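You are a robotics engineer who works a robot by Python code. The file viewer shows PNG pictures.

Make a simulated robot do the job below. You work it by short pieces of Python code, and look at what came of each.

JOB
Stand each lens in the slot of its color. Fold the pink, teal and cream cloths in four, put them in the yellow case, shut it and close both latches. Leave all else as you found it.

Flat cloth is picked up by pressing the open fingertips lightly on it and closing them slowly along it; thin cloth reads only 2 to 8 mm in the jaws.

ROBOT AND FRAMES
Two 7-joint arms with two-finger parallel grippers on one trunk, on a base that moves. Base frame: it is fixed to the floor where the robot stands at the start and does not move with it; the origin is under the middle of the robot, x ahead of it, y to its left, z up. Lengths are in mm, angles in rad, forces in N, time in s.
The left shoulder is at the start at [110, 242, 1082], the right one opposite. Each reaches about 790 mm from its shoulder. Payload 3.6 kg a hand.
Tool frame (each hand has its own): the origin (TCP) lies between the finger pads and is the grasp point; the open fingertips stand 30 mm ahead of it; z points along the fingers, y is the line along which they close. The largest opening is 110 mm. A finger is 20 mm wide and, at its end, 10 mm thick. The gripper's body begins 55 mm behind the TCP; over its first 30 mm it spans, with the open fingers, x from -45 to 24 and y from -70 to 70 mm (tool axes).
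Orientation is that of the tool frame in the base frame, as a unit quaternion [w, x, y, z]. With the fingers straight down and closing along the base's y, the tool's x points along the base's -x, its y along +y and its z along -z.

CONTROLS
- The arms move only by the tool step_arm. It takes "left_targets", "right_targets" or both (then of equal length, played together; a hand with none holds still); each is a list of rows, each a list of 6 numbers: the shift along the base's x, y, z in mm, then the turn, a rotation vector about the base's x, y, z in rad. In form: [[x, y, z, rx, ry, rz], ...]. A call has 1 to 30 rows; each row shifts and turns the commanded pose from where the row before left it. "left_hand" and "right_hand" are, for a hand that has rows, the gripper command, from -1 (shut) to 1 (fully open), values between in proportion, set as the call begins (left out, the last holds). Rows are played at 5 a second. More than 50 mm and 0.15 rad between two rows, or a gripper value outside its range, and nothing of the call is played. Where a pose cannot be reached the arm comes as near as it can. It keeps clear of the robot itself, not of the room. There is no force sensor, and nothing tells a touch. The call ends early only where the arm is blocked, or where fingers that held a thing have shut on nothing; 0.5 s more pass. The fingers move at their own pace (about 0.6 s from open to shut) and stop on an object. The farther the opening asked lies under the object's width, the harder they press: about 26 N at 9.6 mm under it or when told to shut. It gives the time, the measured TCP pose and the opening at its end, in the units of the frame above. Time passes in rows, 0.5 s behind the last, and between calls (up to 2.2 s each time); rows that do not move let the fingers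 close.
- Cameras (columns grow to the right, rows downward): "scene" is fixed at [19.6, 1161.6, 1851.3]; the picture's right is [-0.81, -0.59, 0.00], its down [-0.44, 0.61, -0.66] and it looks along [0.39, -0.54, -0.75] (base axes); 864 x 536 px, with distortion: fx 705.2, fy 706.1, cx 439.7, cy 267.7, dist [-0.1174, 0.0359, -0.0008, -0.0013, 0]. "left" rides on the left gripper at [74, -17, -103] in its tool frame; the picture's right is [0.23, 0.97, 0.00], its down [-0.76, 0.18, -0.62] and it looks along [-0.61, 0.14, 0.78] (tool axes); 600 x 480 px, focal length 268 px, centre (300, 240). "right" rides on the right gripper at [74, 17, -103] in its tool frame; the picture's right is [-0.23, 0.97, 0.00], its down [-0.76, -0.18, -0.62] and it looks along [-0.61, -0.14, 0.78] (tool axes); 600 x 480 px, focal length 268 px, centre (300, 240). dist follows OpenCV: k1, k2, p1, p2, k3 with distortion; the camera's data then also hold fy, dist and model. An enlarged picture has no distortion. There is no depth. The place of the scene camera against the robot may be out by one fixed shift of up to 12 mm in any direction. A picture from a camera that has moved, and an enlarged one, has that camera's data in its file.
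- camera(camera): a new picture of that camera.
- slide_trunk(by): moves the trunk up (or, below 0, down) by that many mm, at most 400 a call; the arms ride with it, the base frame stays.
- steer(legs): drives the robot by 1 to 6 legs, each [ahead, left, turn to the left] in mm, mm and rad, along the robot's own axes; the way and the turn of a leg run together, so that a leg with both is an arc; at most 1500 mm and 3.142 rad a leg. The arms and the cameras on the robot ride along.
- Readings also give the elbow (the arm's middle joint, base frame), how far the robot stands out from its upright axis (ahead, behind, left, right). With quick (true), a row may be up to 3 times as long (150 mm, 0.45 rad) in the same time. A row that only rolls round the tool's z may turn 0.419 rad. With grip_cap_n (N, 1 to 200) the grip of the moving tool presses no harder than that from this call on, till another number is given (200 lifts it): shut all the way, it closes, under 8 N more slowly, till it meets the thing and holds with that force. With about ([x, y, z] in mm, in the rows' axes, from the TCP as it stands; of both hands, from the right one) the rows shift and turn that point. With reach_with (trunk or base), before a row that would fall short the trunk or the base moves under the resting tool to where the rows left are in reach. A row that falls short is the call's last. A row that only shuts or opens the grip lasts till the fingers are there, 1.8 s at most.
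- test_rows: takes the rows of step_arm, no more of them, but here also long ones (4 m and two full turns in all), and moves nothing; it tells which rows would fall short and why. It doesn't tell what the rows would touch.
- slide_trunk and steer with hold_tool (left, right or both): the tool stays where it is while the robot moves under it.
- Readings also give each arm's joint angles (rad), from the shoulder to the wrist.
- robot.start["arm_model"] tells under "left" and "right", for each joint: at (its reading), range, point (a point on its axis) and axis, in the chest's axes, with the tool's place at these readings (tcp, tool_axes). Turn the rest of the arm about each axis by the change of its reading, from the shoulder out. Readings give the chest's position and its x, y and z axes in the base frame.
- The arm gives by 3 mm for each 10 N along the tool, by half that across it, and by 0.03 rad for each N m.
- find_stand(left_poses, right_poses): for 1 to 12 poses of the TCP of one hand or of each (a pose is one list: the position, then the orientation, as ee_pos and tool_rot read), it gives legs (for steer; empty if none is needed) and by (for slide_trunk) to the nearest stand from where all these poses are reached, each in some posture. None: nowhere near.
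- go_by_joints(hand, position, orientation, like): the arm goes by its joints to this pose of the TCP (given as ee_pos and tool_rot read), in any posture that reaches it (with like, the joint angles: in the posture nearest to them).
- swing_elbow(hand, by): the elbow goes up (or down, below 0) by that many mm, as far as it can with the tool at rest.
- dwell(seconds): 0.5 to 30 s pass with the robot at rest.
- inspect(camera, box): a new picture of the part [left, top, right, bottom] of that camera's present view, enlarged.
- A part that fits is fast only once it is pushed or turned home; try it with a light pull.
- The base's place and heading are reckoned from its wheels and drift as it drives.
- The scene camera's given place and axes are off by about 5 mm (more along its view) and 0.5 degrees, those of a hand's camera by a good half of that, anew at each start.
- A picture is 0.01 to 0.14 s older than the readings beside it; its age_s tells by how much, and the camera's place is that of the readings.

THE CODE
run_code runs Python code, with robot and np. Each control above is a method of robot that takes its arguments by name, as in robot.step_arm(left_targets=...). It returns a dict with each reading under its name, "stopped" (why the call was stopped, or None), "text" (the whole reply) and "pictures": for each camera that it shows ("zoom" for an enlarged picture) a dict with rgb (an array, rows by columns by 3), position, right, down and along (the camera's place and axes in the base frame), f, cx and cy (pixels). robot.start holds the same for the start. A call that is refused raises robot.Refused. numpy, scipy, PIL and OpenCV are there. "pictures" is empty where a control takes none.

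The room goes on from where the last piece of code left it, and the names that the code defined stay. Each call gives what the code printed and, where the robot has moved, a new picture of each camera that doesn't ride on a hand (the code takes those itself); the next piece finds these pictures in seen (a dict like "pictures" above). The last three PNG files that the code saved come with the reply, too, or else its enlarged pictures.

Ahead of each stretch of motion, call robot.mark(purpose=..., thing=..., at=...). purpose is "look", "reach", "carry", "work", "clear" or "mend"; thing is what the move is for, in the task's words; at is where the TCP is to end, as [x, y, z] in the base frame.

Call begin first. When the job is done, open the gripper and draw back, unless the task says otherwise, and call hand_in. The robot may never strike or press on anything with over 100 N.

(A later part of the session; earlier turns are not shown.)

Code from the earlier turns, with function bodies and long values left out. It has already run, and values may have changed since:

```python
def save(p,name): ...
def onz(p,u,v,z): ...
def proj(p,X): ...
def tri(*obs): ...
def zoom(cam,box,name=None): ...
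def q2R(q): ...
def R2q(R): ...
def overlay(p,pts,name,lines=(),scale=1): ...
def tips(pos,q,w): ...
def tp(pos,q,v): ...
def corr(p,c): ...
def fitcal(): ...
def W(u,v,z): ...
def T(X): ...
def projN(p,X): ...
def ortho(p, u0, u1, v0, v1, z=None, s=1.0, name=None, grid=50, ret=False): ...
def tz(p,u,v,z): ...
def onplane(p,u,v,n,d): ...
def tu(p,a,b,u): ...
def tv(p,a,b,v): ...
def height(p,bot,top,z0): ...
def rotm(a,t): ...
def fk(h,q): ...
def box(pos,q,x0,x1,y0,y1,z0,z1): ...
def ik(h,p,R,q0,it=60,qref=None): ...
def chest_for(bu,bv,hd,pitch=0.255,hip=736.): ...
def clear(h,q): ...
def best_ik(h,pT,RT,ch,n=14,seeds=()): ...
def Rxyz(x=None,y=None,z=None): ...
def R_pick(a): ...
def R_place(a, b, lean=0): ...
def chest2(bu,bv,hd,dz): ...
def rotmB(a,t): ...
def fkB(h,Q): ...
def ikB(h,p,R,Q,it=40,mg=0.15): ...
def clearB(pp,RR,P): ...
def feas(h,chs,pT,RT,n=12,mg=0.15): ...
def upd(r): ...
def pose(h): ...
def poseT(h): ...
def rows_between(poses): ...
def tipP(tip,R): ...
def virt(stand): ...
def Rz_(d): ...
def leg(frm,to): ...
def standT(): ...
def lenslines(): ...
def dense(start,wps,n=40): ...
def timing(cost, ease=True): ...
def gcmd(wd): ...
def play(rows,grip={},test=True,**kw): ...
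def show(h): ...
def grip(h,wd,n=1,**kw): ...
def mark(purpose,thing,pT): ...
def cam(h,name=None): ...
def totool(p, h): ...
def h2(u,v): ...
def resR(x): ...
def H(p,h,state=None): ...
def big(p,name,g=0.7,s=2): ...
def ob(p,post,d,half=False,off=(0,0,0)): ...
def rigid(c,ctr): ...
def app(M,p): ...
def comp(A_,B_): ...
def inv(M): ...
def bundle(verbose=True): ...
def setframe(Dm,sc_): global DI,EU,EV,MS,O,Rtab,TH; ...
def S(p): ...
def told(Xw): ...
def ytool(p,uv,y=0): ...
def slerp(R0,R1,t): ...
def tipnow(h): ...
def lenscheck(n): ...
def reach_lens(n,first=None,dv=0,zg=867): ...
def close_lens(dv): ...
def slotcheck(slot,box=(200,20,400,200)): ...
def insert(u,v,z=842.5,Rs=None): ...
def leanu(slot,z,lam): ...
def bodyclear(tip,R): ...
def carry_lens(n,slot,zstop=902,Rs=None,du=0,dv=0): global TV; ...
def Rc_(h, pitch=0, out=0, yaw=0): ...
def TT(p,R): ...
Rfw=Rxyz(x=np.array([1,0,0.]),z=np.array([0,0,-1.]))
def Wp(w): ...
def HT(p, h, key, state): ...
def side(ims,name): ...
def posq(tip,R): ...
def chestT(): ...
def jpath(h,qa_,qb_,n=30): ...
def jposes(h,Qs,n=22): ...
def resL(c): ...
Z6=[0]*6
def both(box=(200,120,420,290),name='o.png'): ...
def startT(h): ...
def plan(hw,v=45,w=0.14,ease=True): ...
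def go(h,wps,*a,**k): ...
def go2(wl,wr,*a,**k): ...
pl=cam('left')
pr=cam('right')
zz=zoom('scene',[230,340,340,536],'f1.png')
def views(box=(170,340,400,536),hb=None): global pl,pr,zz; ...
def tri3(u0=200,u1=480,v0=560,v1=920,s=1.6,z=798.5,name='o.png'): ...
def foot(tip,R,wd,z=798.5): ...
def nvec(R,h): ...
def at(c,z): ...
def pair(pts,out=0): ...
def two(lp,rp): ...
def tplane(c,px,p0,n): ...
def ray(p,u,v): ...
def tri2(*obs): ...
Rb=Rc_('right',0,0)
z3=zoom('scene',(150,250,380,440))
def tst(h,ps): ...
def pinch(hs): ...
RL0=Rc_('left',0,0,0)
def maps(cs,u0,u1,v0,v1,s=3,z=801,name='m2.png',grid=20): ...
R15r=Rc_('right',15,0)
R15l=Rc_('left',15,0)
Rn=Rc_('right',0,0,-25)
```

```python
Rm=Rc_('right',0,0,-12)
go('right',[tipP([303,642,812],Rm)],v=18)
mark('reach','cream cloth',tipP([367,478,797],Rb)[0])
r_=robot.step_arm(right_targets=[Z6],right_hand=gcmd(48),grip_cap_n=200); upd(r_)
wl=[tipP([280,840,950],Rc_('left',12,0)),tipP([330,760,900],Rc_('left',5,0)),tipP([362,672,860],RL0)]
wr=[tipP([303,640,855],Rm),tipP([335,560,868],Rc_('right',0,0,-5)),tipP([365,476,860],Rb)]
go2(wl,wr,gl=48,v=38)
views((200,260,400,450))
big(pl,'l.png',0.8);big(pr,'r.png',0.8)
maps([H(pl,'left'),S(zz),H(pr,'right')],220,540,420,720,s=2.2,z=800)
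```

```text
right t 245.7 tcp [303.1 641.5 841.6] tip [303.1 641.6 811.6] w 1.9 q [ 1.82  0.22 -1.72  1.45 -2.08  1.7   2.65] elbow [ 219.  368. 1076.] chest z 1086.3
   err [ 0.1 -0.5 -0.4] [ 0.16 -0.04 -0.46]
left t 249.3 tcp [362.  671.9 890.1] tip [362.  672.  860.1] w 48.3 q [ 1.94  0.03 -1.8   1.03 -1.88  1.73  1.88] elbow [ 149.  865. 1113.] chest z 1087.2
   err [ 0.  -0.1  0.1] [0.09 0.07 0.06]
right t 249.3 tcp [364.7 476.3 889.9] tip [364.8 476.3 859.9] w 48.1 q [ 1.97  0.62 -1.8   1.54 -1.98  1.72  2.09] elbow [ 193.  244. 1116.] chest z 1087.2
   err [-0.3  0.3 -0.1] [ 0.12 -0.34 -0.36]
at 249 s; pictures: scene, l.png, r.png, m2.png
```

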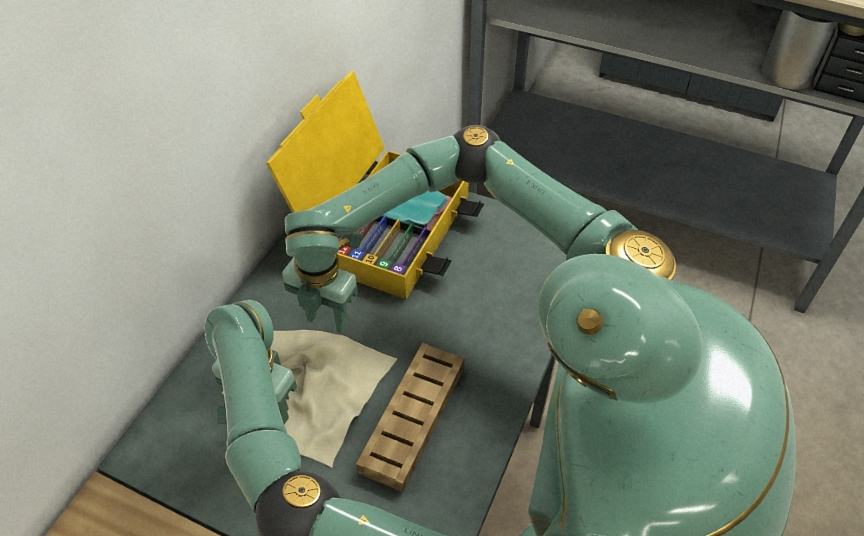

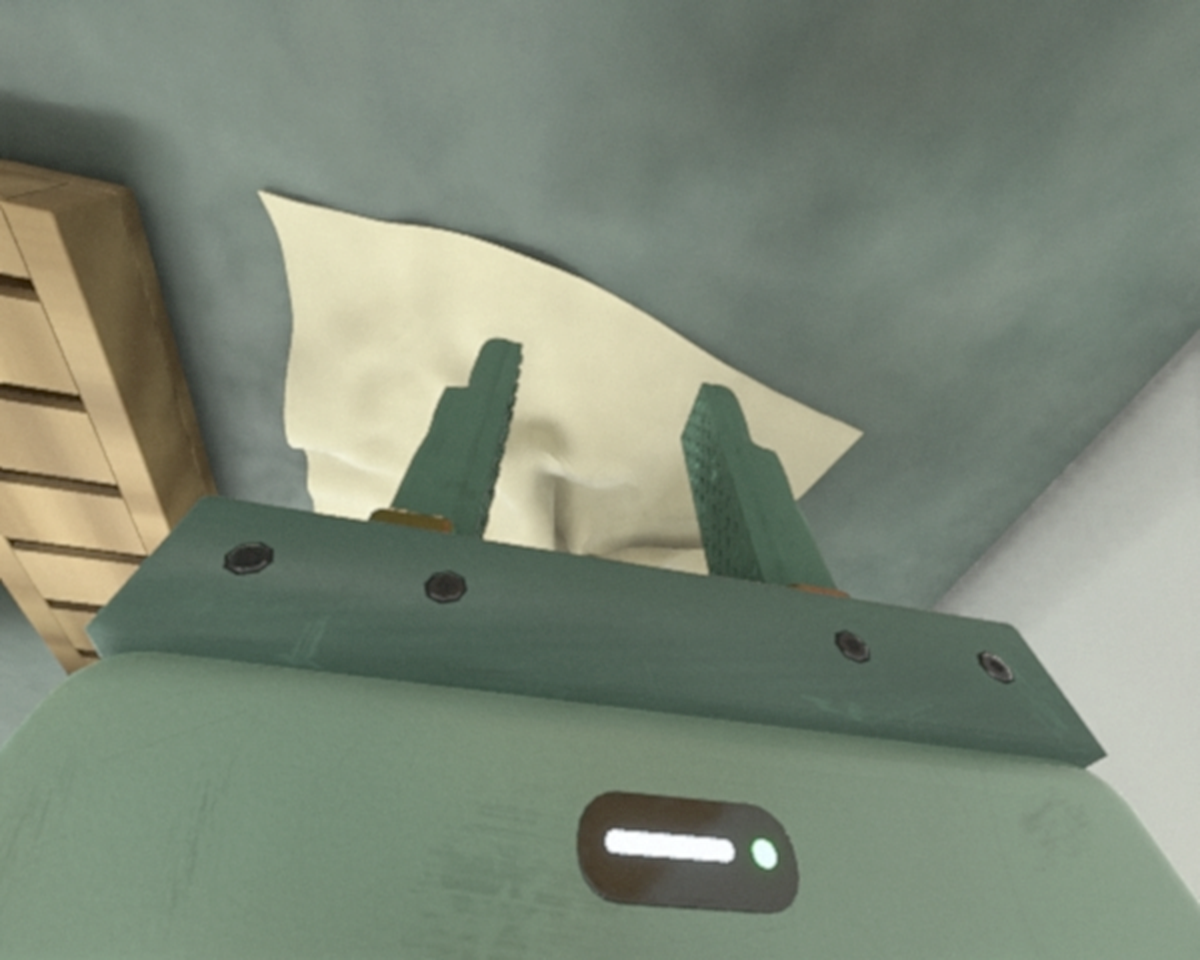

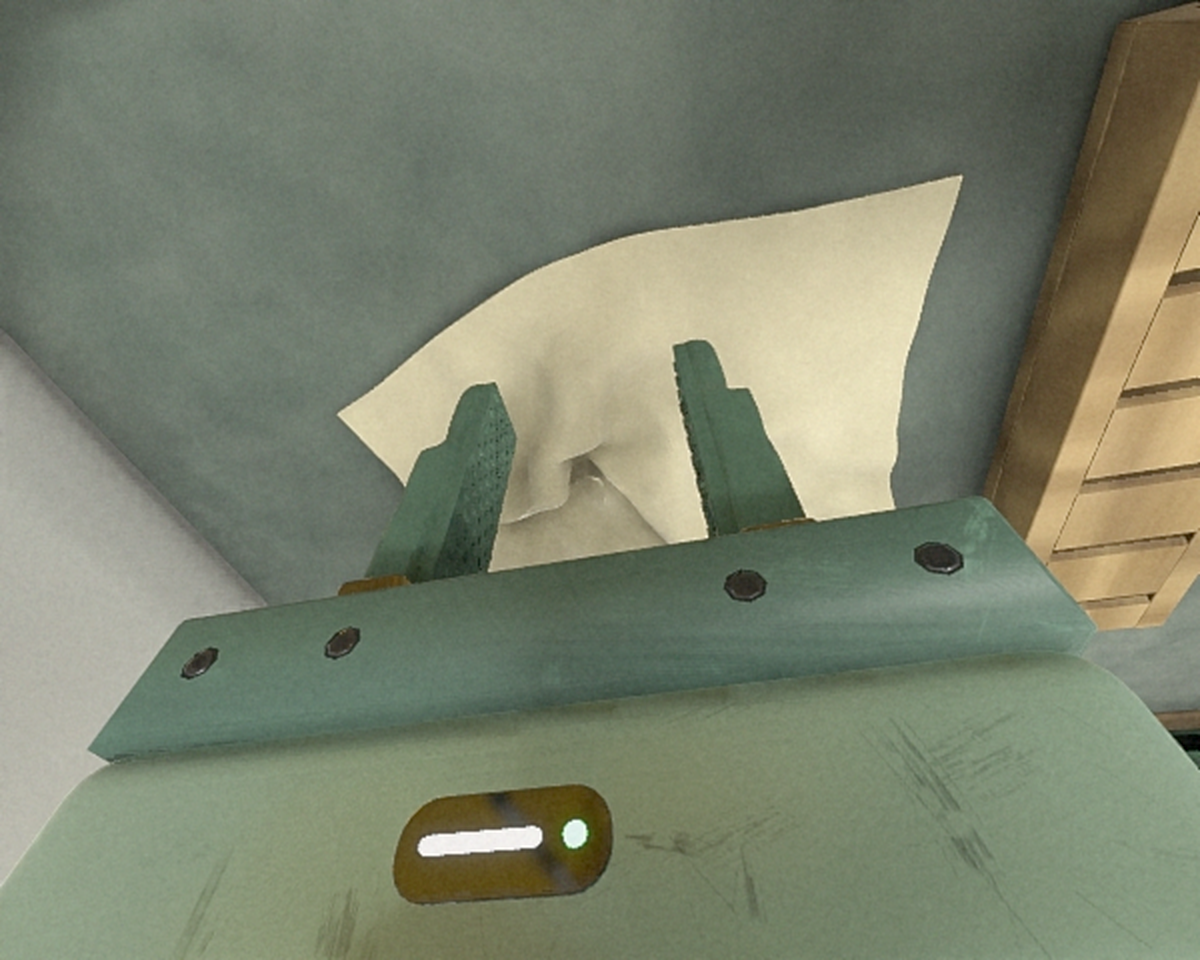

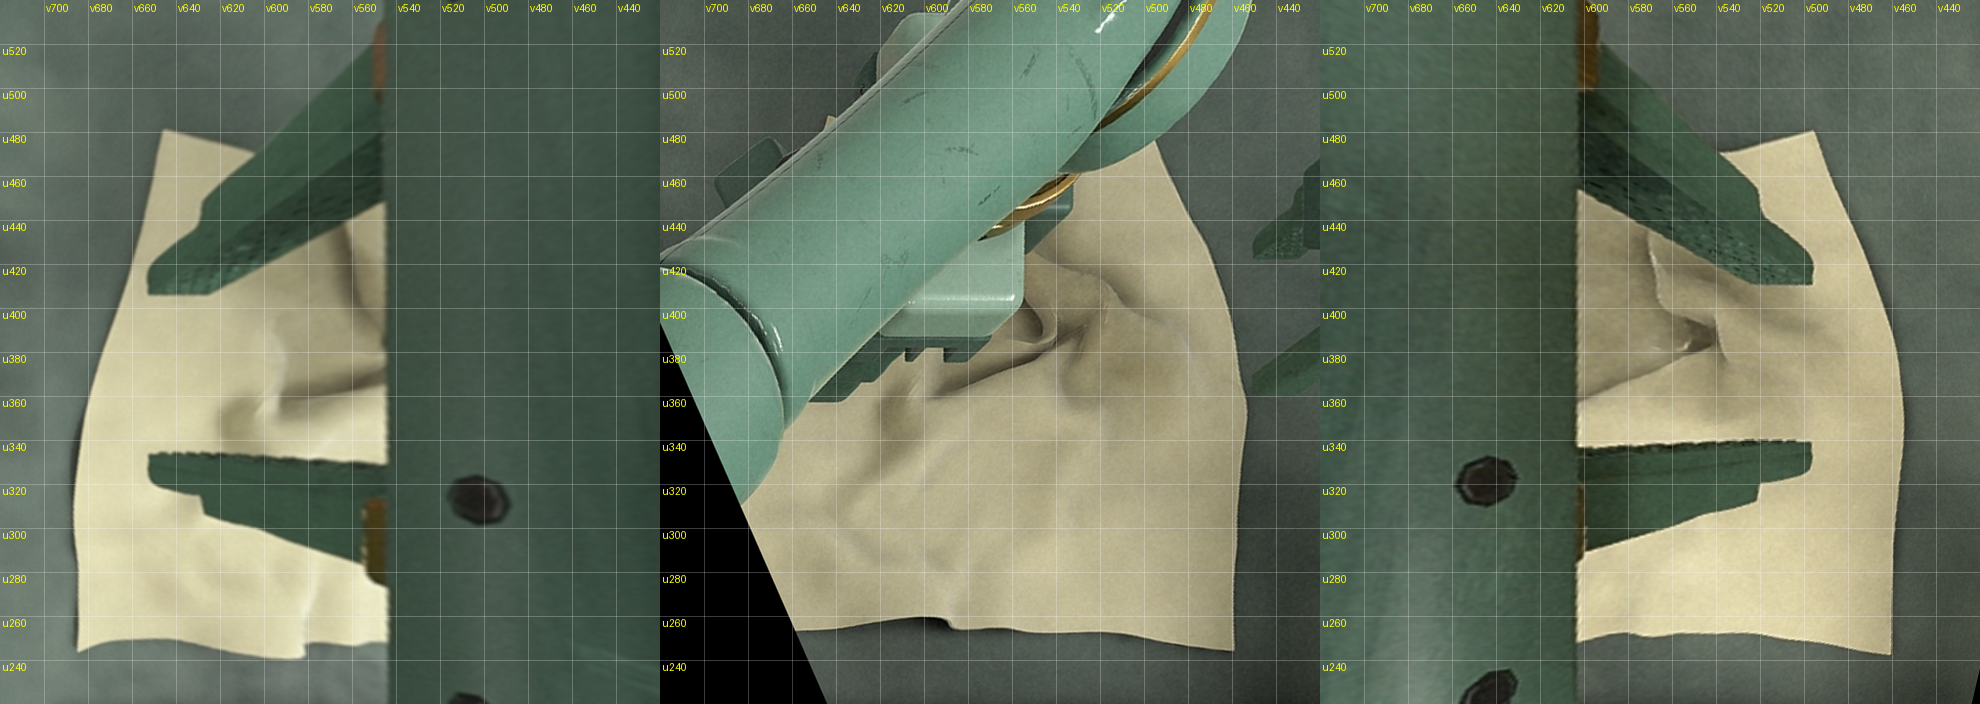

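```python
RLc=Rc_('left',0,0,-12); RRc=Rc_('right',0,0,6)
go2([tipP([368,664,815],RLc),tipP([368,664,795.6],RLc)],[tipP([369,471,816],RRc),tipP([369,471,796.8],RRc)],v=22)
mark('work','cream cloth',tipP([369,471,797],RRc)[0])
pinch(['left','right'])
views((200,260,400,450))
big(pl,'l.png',0.8);big(pr,'r.png',0.8)
maps([H(pl,'left'),S(zz),H(pr,'right')],220,540,420,720,s=2.2,z=800)
```

```text
left t 251.1 tcp [368.1 663.7 828.3] tip [367.9 663.8 798.3] w 48.3 q [ 1.82 -0.04 -1.84  0.92 -1.89  1.63  1.67] elbow [ 151.  845. 1075.] chest z 1087.2
   err [ 0.1 -0.3  2.7] [0.23 0.28 0.03]
right t 251.1 tcp [369.1 471.1 829.1] tip [369.1 471.1 799.1] w 47.8 q [ 1.85  0.61 -1.82  1.49 -2.    1.6   2.  ] elbow [ 196.  248. 1083.] chest z 1087.2
   err [0.1 0.1 2.3] [0.09 0.08 0.2 ]
left t 255.6 tcp [367.8 663.8 828.3] tip [367.8 663.8 798.3] w 2.7 q [ 1.82 -0.03 -1.84  0.93 -1.89  1.63  1.67] elbow [ 151.  847. 1075.] chest z 1087.2
right t 255.6 tcp [368.9 471.1 829.1] tip [369.  471.3 799.1] w 2.4 q [ 1.85  0.61 -1.81  1.5  -2.01  1.6   2.  ] elbow [ 196.  247. 1083.] chest z 1087.2
at 256 s; pictures: scene, l.png, r.png, m2.png
```

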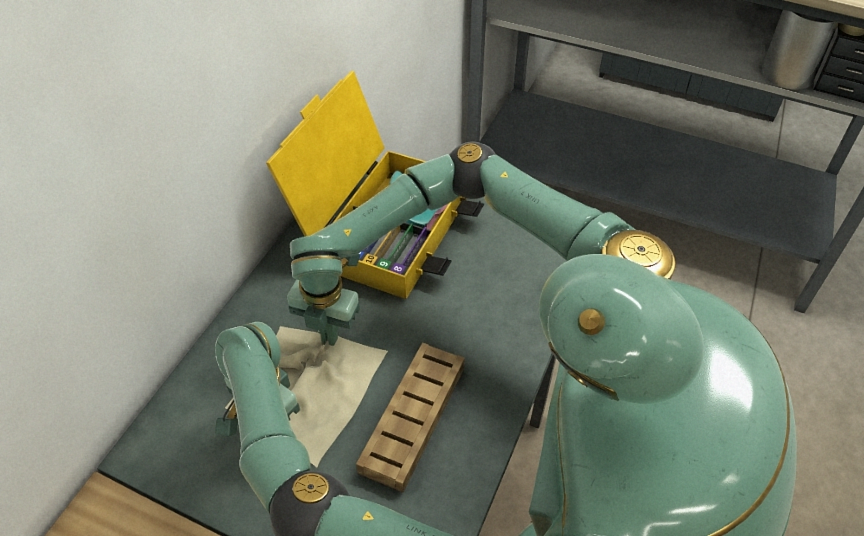

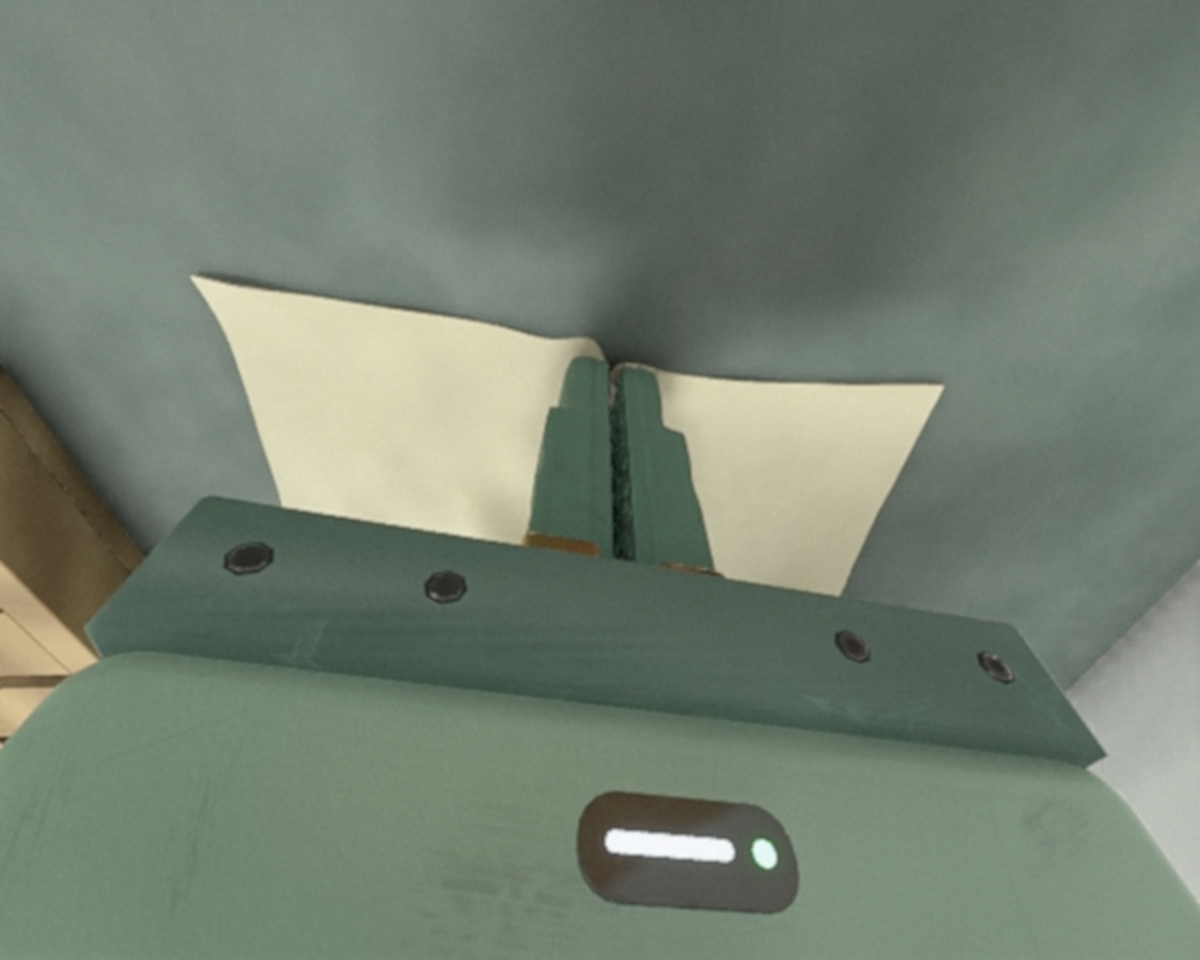

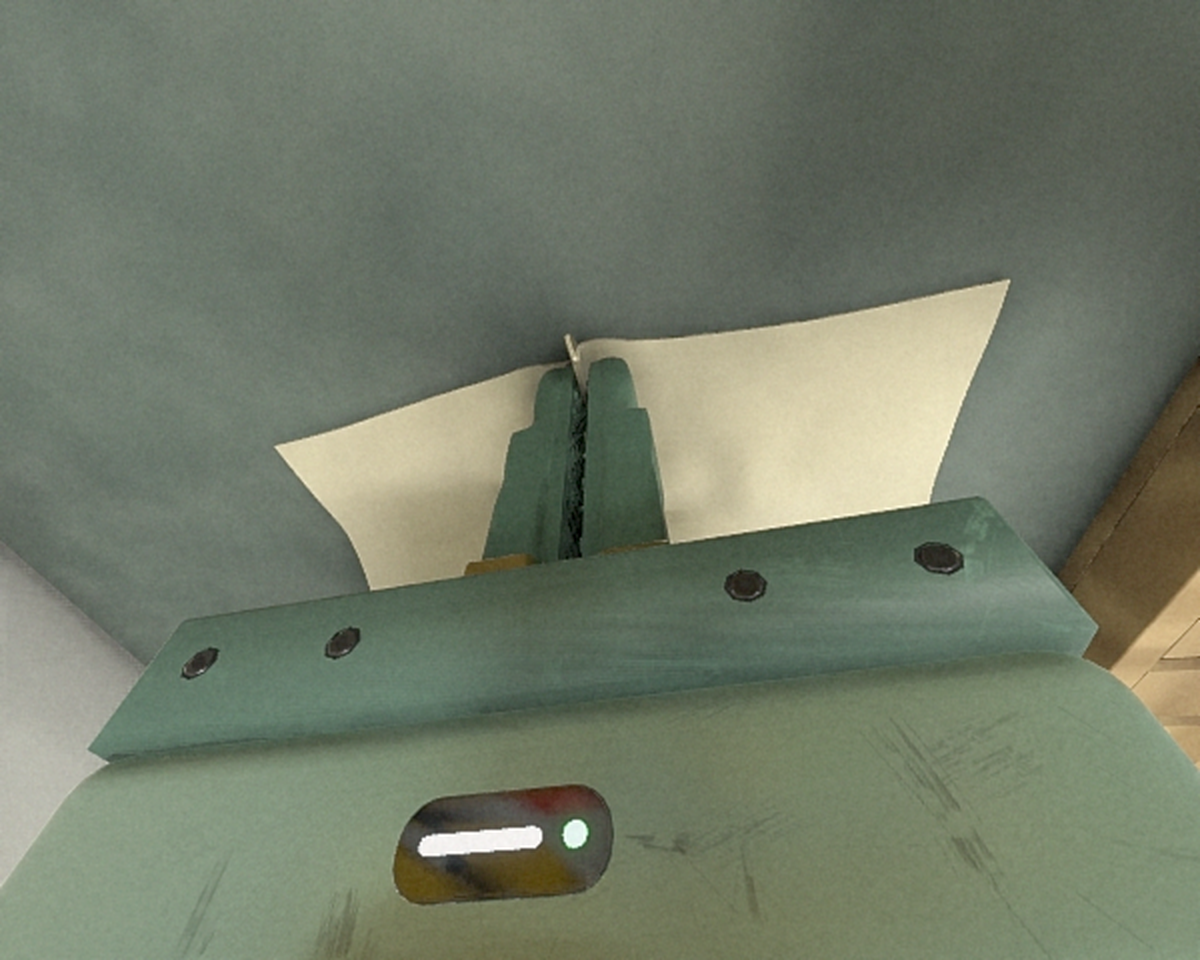

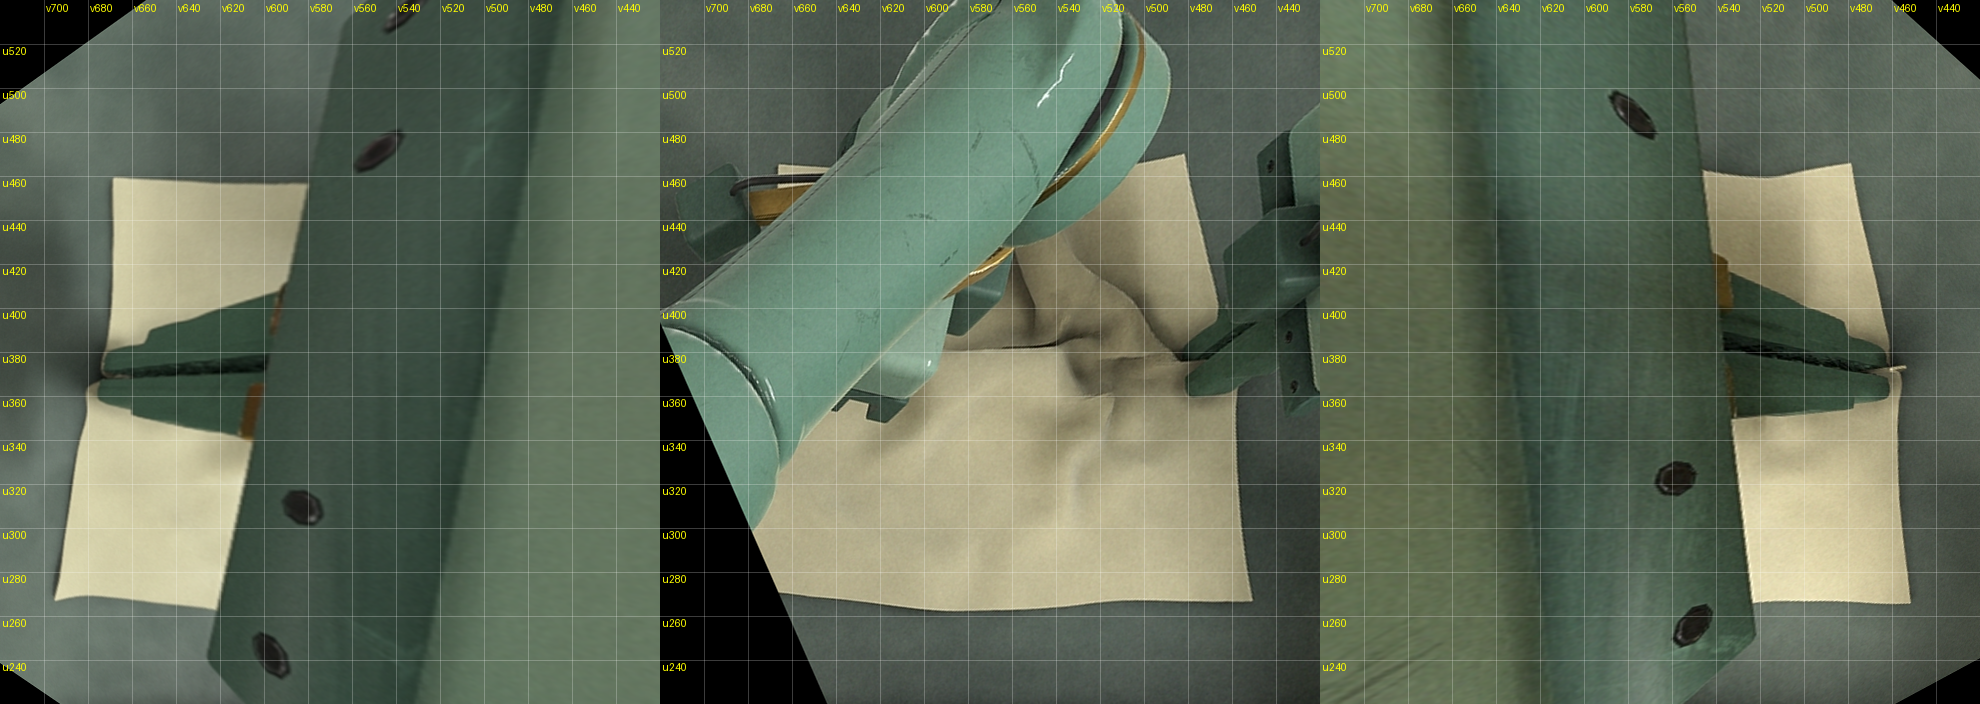

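```python
wl=[tipP([368,673,825],Rc_('left',0,-0,-5)),tipP([368,675,880],RL0),tipP([385,675,940],Rc_('left',8,0))]
wr=[tipP([369,464,826],Rc_('right',0,0,3)),tipP([369,463,881],Rb),tipP([387,463,941],Rc_('right',8,0))]
mark('work','cream cloth',wr[-1][0])
go2(wl,wr,v=20)
views((200,260,400,450))
big(pl,'l.png',0.8);big(pr,'r.png',0.8)
```

```text
left t 258.0 tcp [380.5 675.  970. ] tip [384.7 675.2 940.3] w 2.4 q [ 2.09  0.05 -1.77  1.07 -1.9   1.75  1.88] elbow [ 141.  872. 1158.] chest z 1087.2
   err [-0.4  0.   0.3] [ 0.29 -0.12 -0.3 ]
right t 258.0 tcp [383.2 463.1 971.1] tip [387.2 463.1 941.4] w 2.4 q [ 2.12  0.65 -1.76  1.55 -2.01  1.8   2.02] elbow [ 180.  233. 1155.] chest z 1087.2
   err [0.4 0.1 0.4] [0.06 0.32 0.17]
at 259 s; pictures: scene, f1.png, l.png, r.png
```

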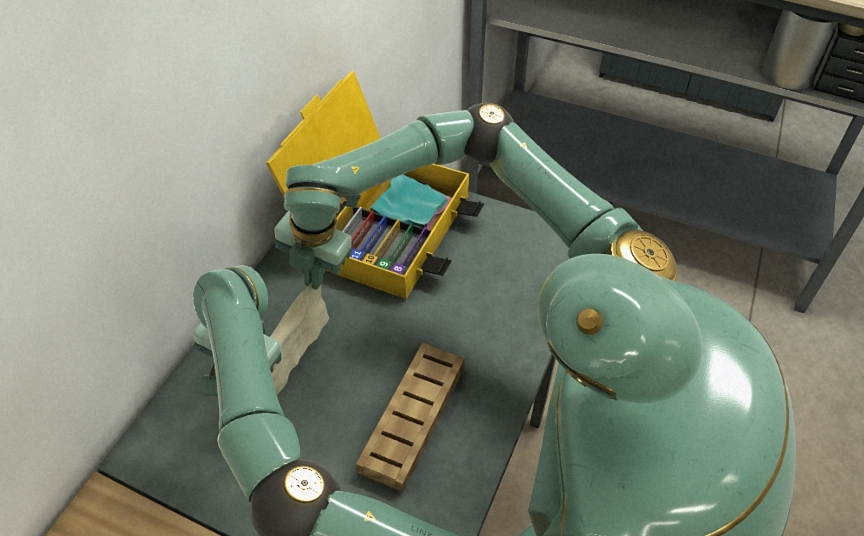

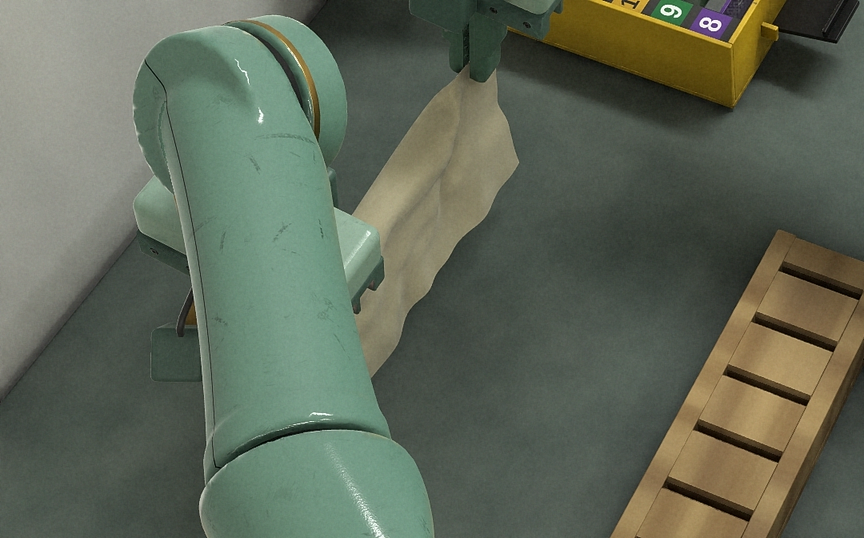

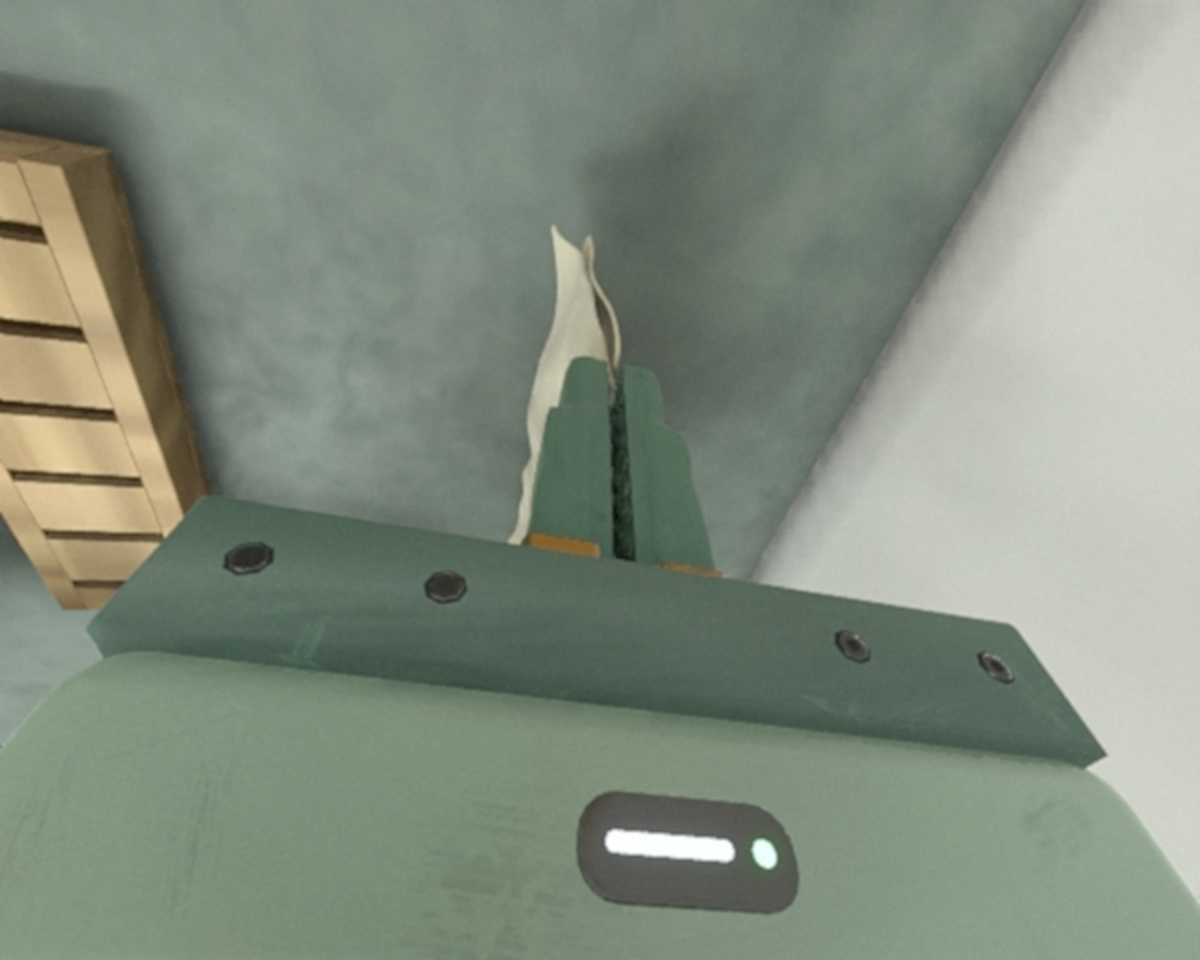

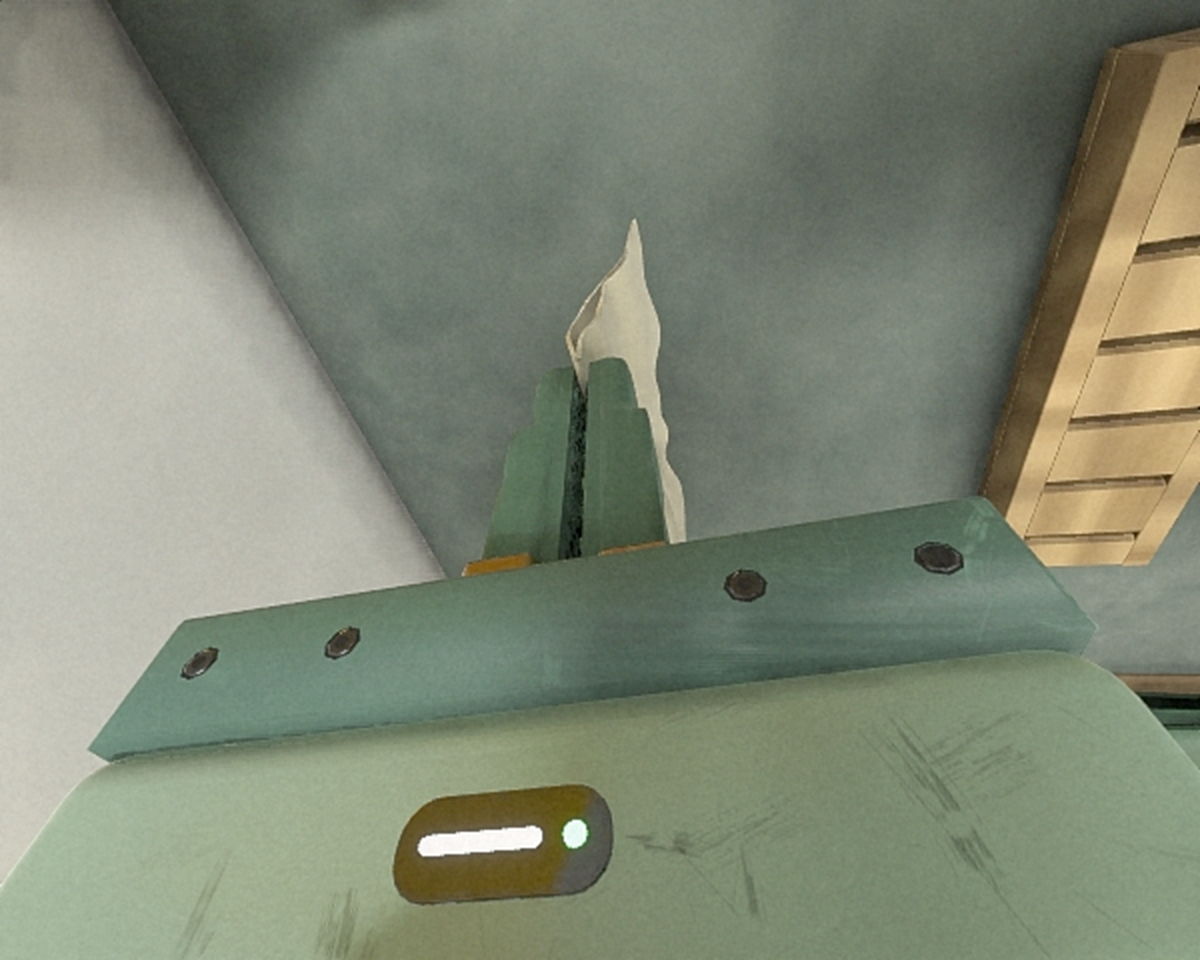

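```python
pa=[(436,928,15),(438,907,15),(400,898,15),(362,884,15),(328,860,15)]
wl=[tipP([u_,675,z_],Rc_('left',p_,0)) for u_,z_,p_ in pa]
wr=[tipP([u_+2,463,z_+1],Rc_('right',p_,0)) for u_,z_,p_ in pa]
mark('work','cream cloth',tipP([274,463,808],R15r)[0])
go2(wl,wr,v=20)
views((230,280,430,470))
big(pl,'l.png',0.8);big(pr,'r.png',0.8)
```

```text
left t 261.8 tcp [319.9 674.3 889.3] tip [327.7 674.3 860.3] w 2.4 q [ 1.98  0.23 -1.8   1.58 -2.12  1.54  2.37] elbow [ 137.  927. 1123.] chest z 1085.9
   err [-0.3 -0.7  0.3] [-0.07  0.03  0.16]
right t 261.8 tcp [321.8 462.8 889.7] tip [329.7 462.9 860.8] w 2.4 q [ 2.    0.8  -1.8   1.98 -2.25  1.61  2.44] elbow [ 167.  195. 1115.] chest z 1085.9
   err [-0.5 -0.2 -0.3] [ 0.33 -0.26  0.05]
at 262 s; pictures: scene, f1.png, l.png, r.png
```

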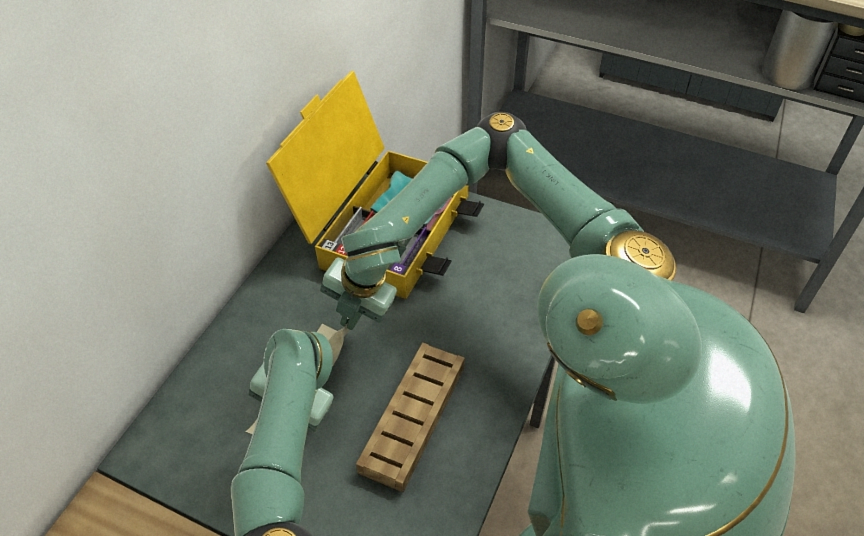

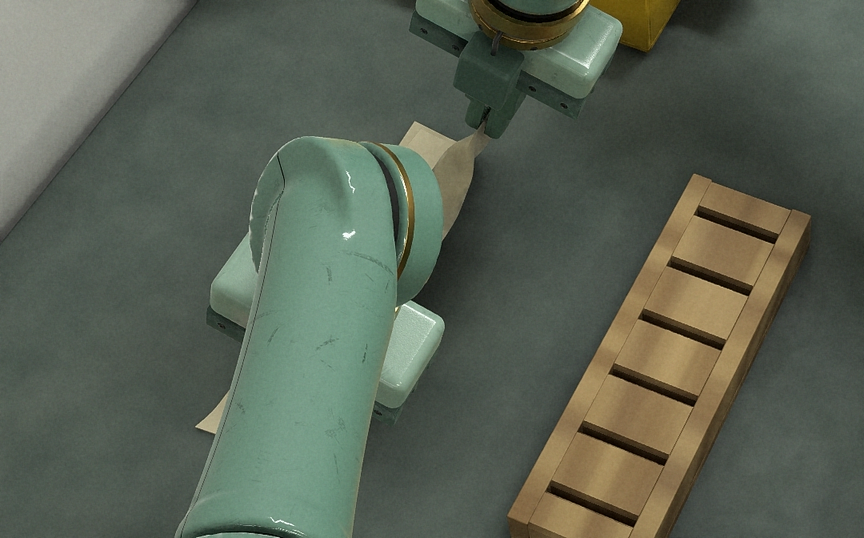

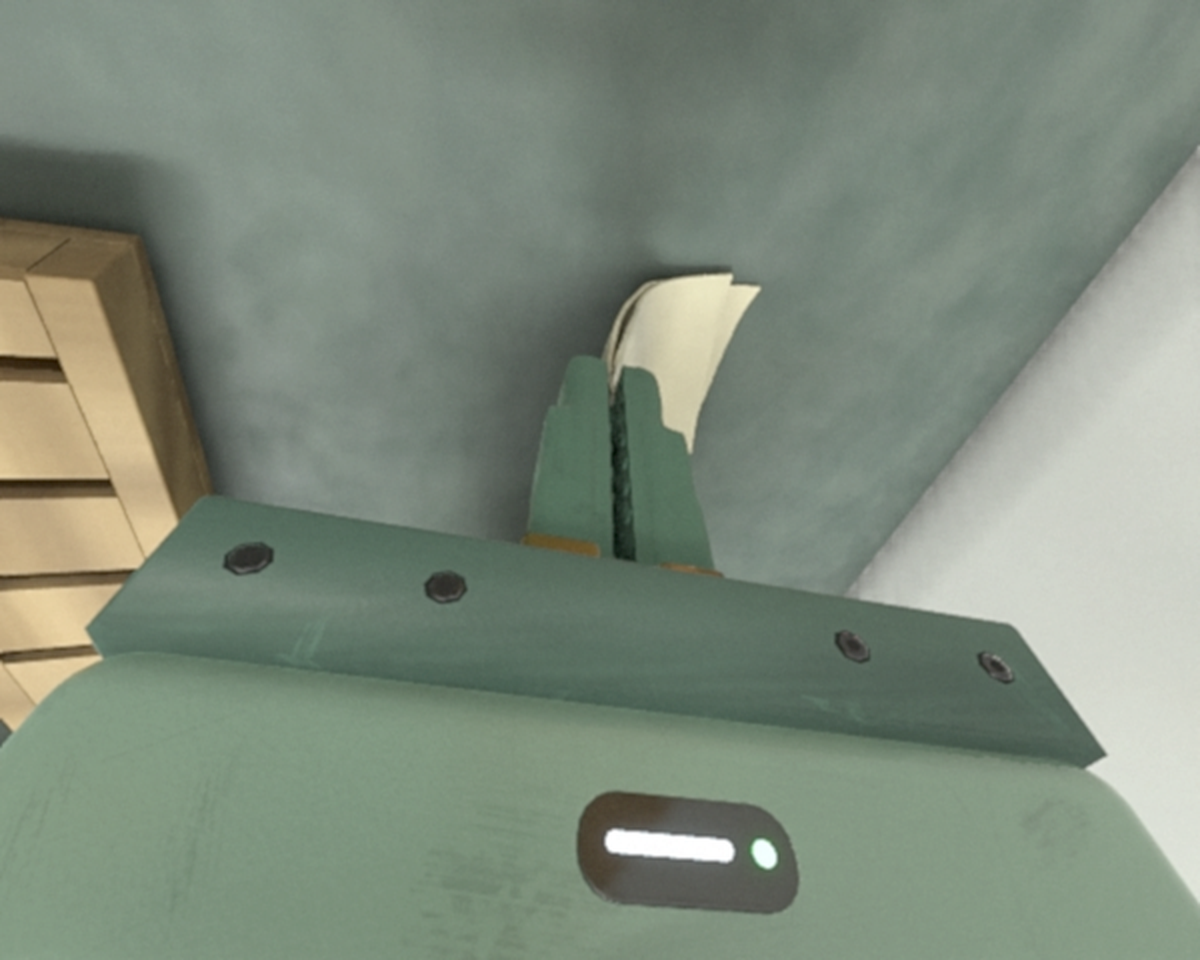

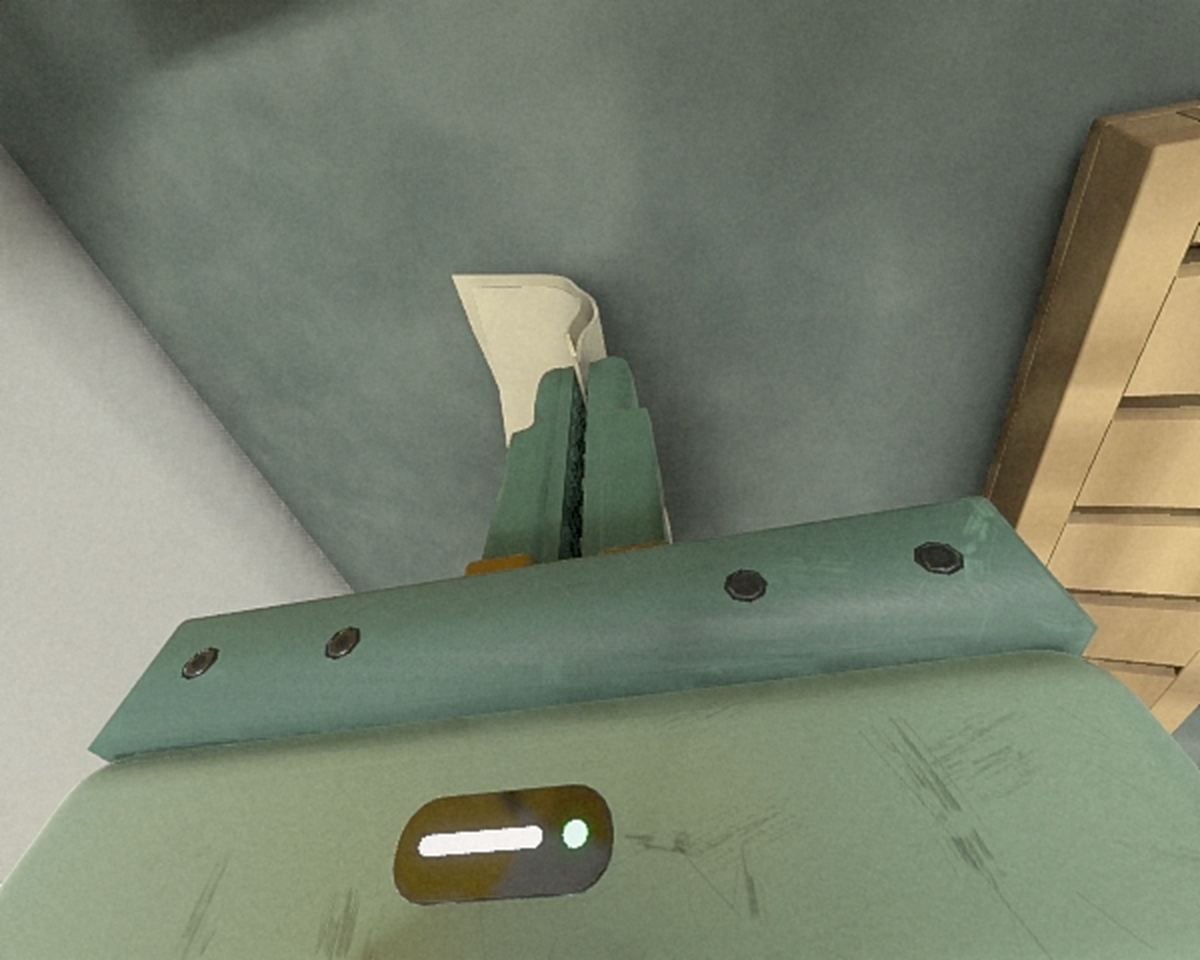

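```python
pa=[(298,830,15),(274,807,15)]
wl=[tipP([u_,675,z_],Rc_('left',p_,0)) for u_,z_,p_ in pa]
wr=[tipP([u_+2,463,z_+1],Rc_('right',p_,0)) for u_,z_,p_ in pa]
go2(wl,wr,v=16)
mark('clear','cream cloth',tipP([268,463,845],R15r)[0])
r_=robot.step_arm(left_targets=[Z6],right_targets=[Z6],left_hand=gcmd(34),right_hand=gcmd(34),grip_cap_n=200); upd(r_)
Rq=Rfw
wl=[tipP([268,676,845],R15l),tipP([262,720,905],R15l),tipP([250,790,960],R15l)]
wr=[tipP([268,463,845],R15r),tipP([290,500,875],slerp(R15r,Rq,0.45)),tipP([320,567,875],Rq)]
mark('reach','cream cloth',tipP([320,567,798],Rq)[0])
go2(wl,wr,v=40)
views((230,280,430,470))
big(pl,'l.png',0.8);big(pr,'r.png',0.8)
maps([H(pl,'left'),S(zz),H(pr,'right')],220,420,420,720,s=2.2,z=801)
```

```text
left t 264.4 tcp [265.6 675.9 835.8] tip [273.5 676.  806.8] w 2.4 q [ 1.91  0.28 -1.87  1.81 -2.25  1.48  2.61] elbow [ 135.  942. 1100.] chest z 1085.8
   err [-0.6  0.9 -0.2] [ 0.08 -0.15  0.18]
right t 264.4 tcp [268.2 463.1 836.9] tip [275.9 462.9 807.9] w 2.4 q [ 1.9   0.82 -1.88  2.16 -2.4   1.58  2.65] elbow [ 166.  188. 1091.] chest z 1085.8
   err [-0.1  0.1 -0.1] [-0.45 -0.01 -0.05]
left t 268.4 tcp [243.2 790.1 988.1] tip [251.  790.1 959.1] w 33.5 q [ 2.24  0.67 -1.77  2.02 -1.99  1.67  2.25] elbow [  54. 1044. 1185.] chest z 1087.1
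   err [ 1.   0.1 -0.9] [-0.06  0.12 -0.41]
right t 268.4 tcp [320.3 567.5 905.6] tip [320.2 567.5 875.6] w 33.5 q [ 2.08  0.41 -1.89  1.58 -1.82  1.63  0.77] elbow [ 206.  307. 1149.] chest z 1087.1
   err [0.3 0.5 0.6] [0.03 0.23 0.01]
at 268 s; pictures: scene, l.png, r.png, m2.png
```

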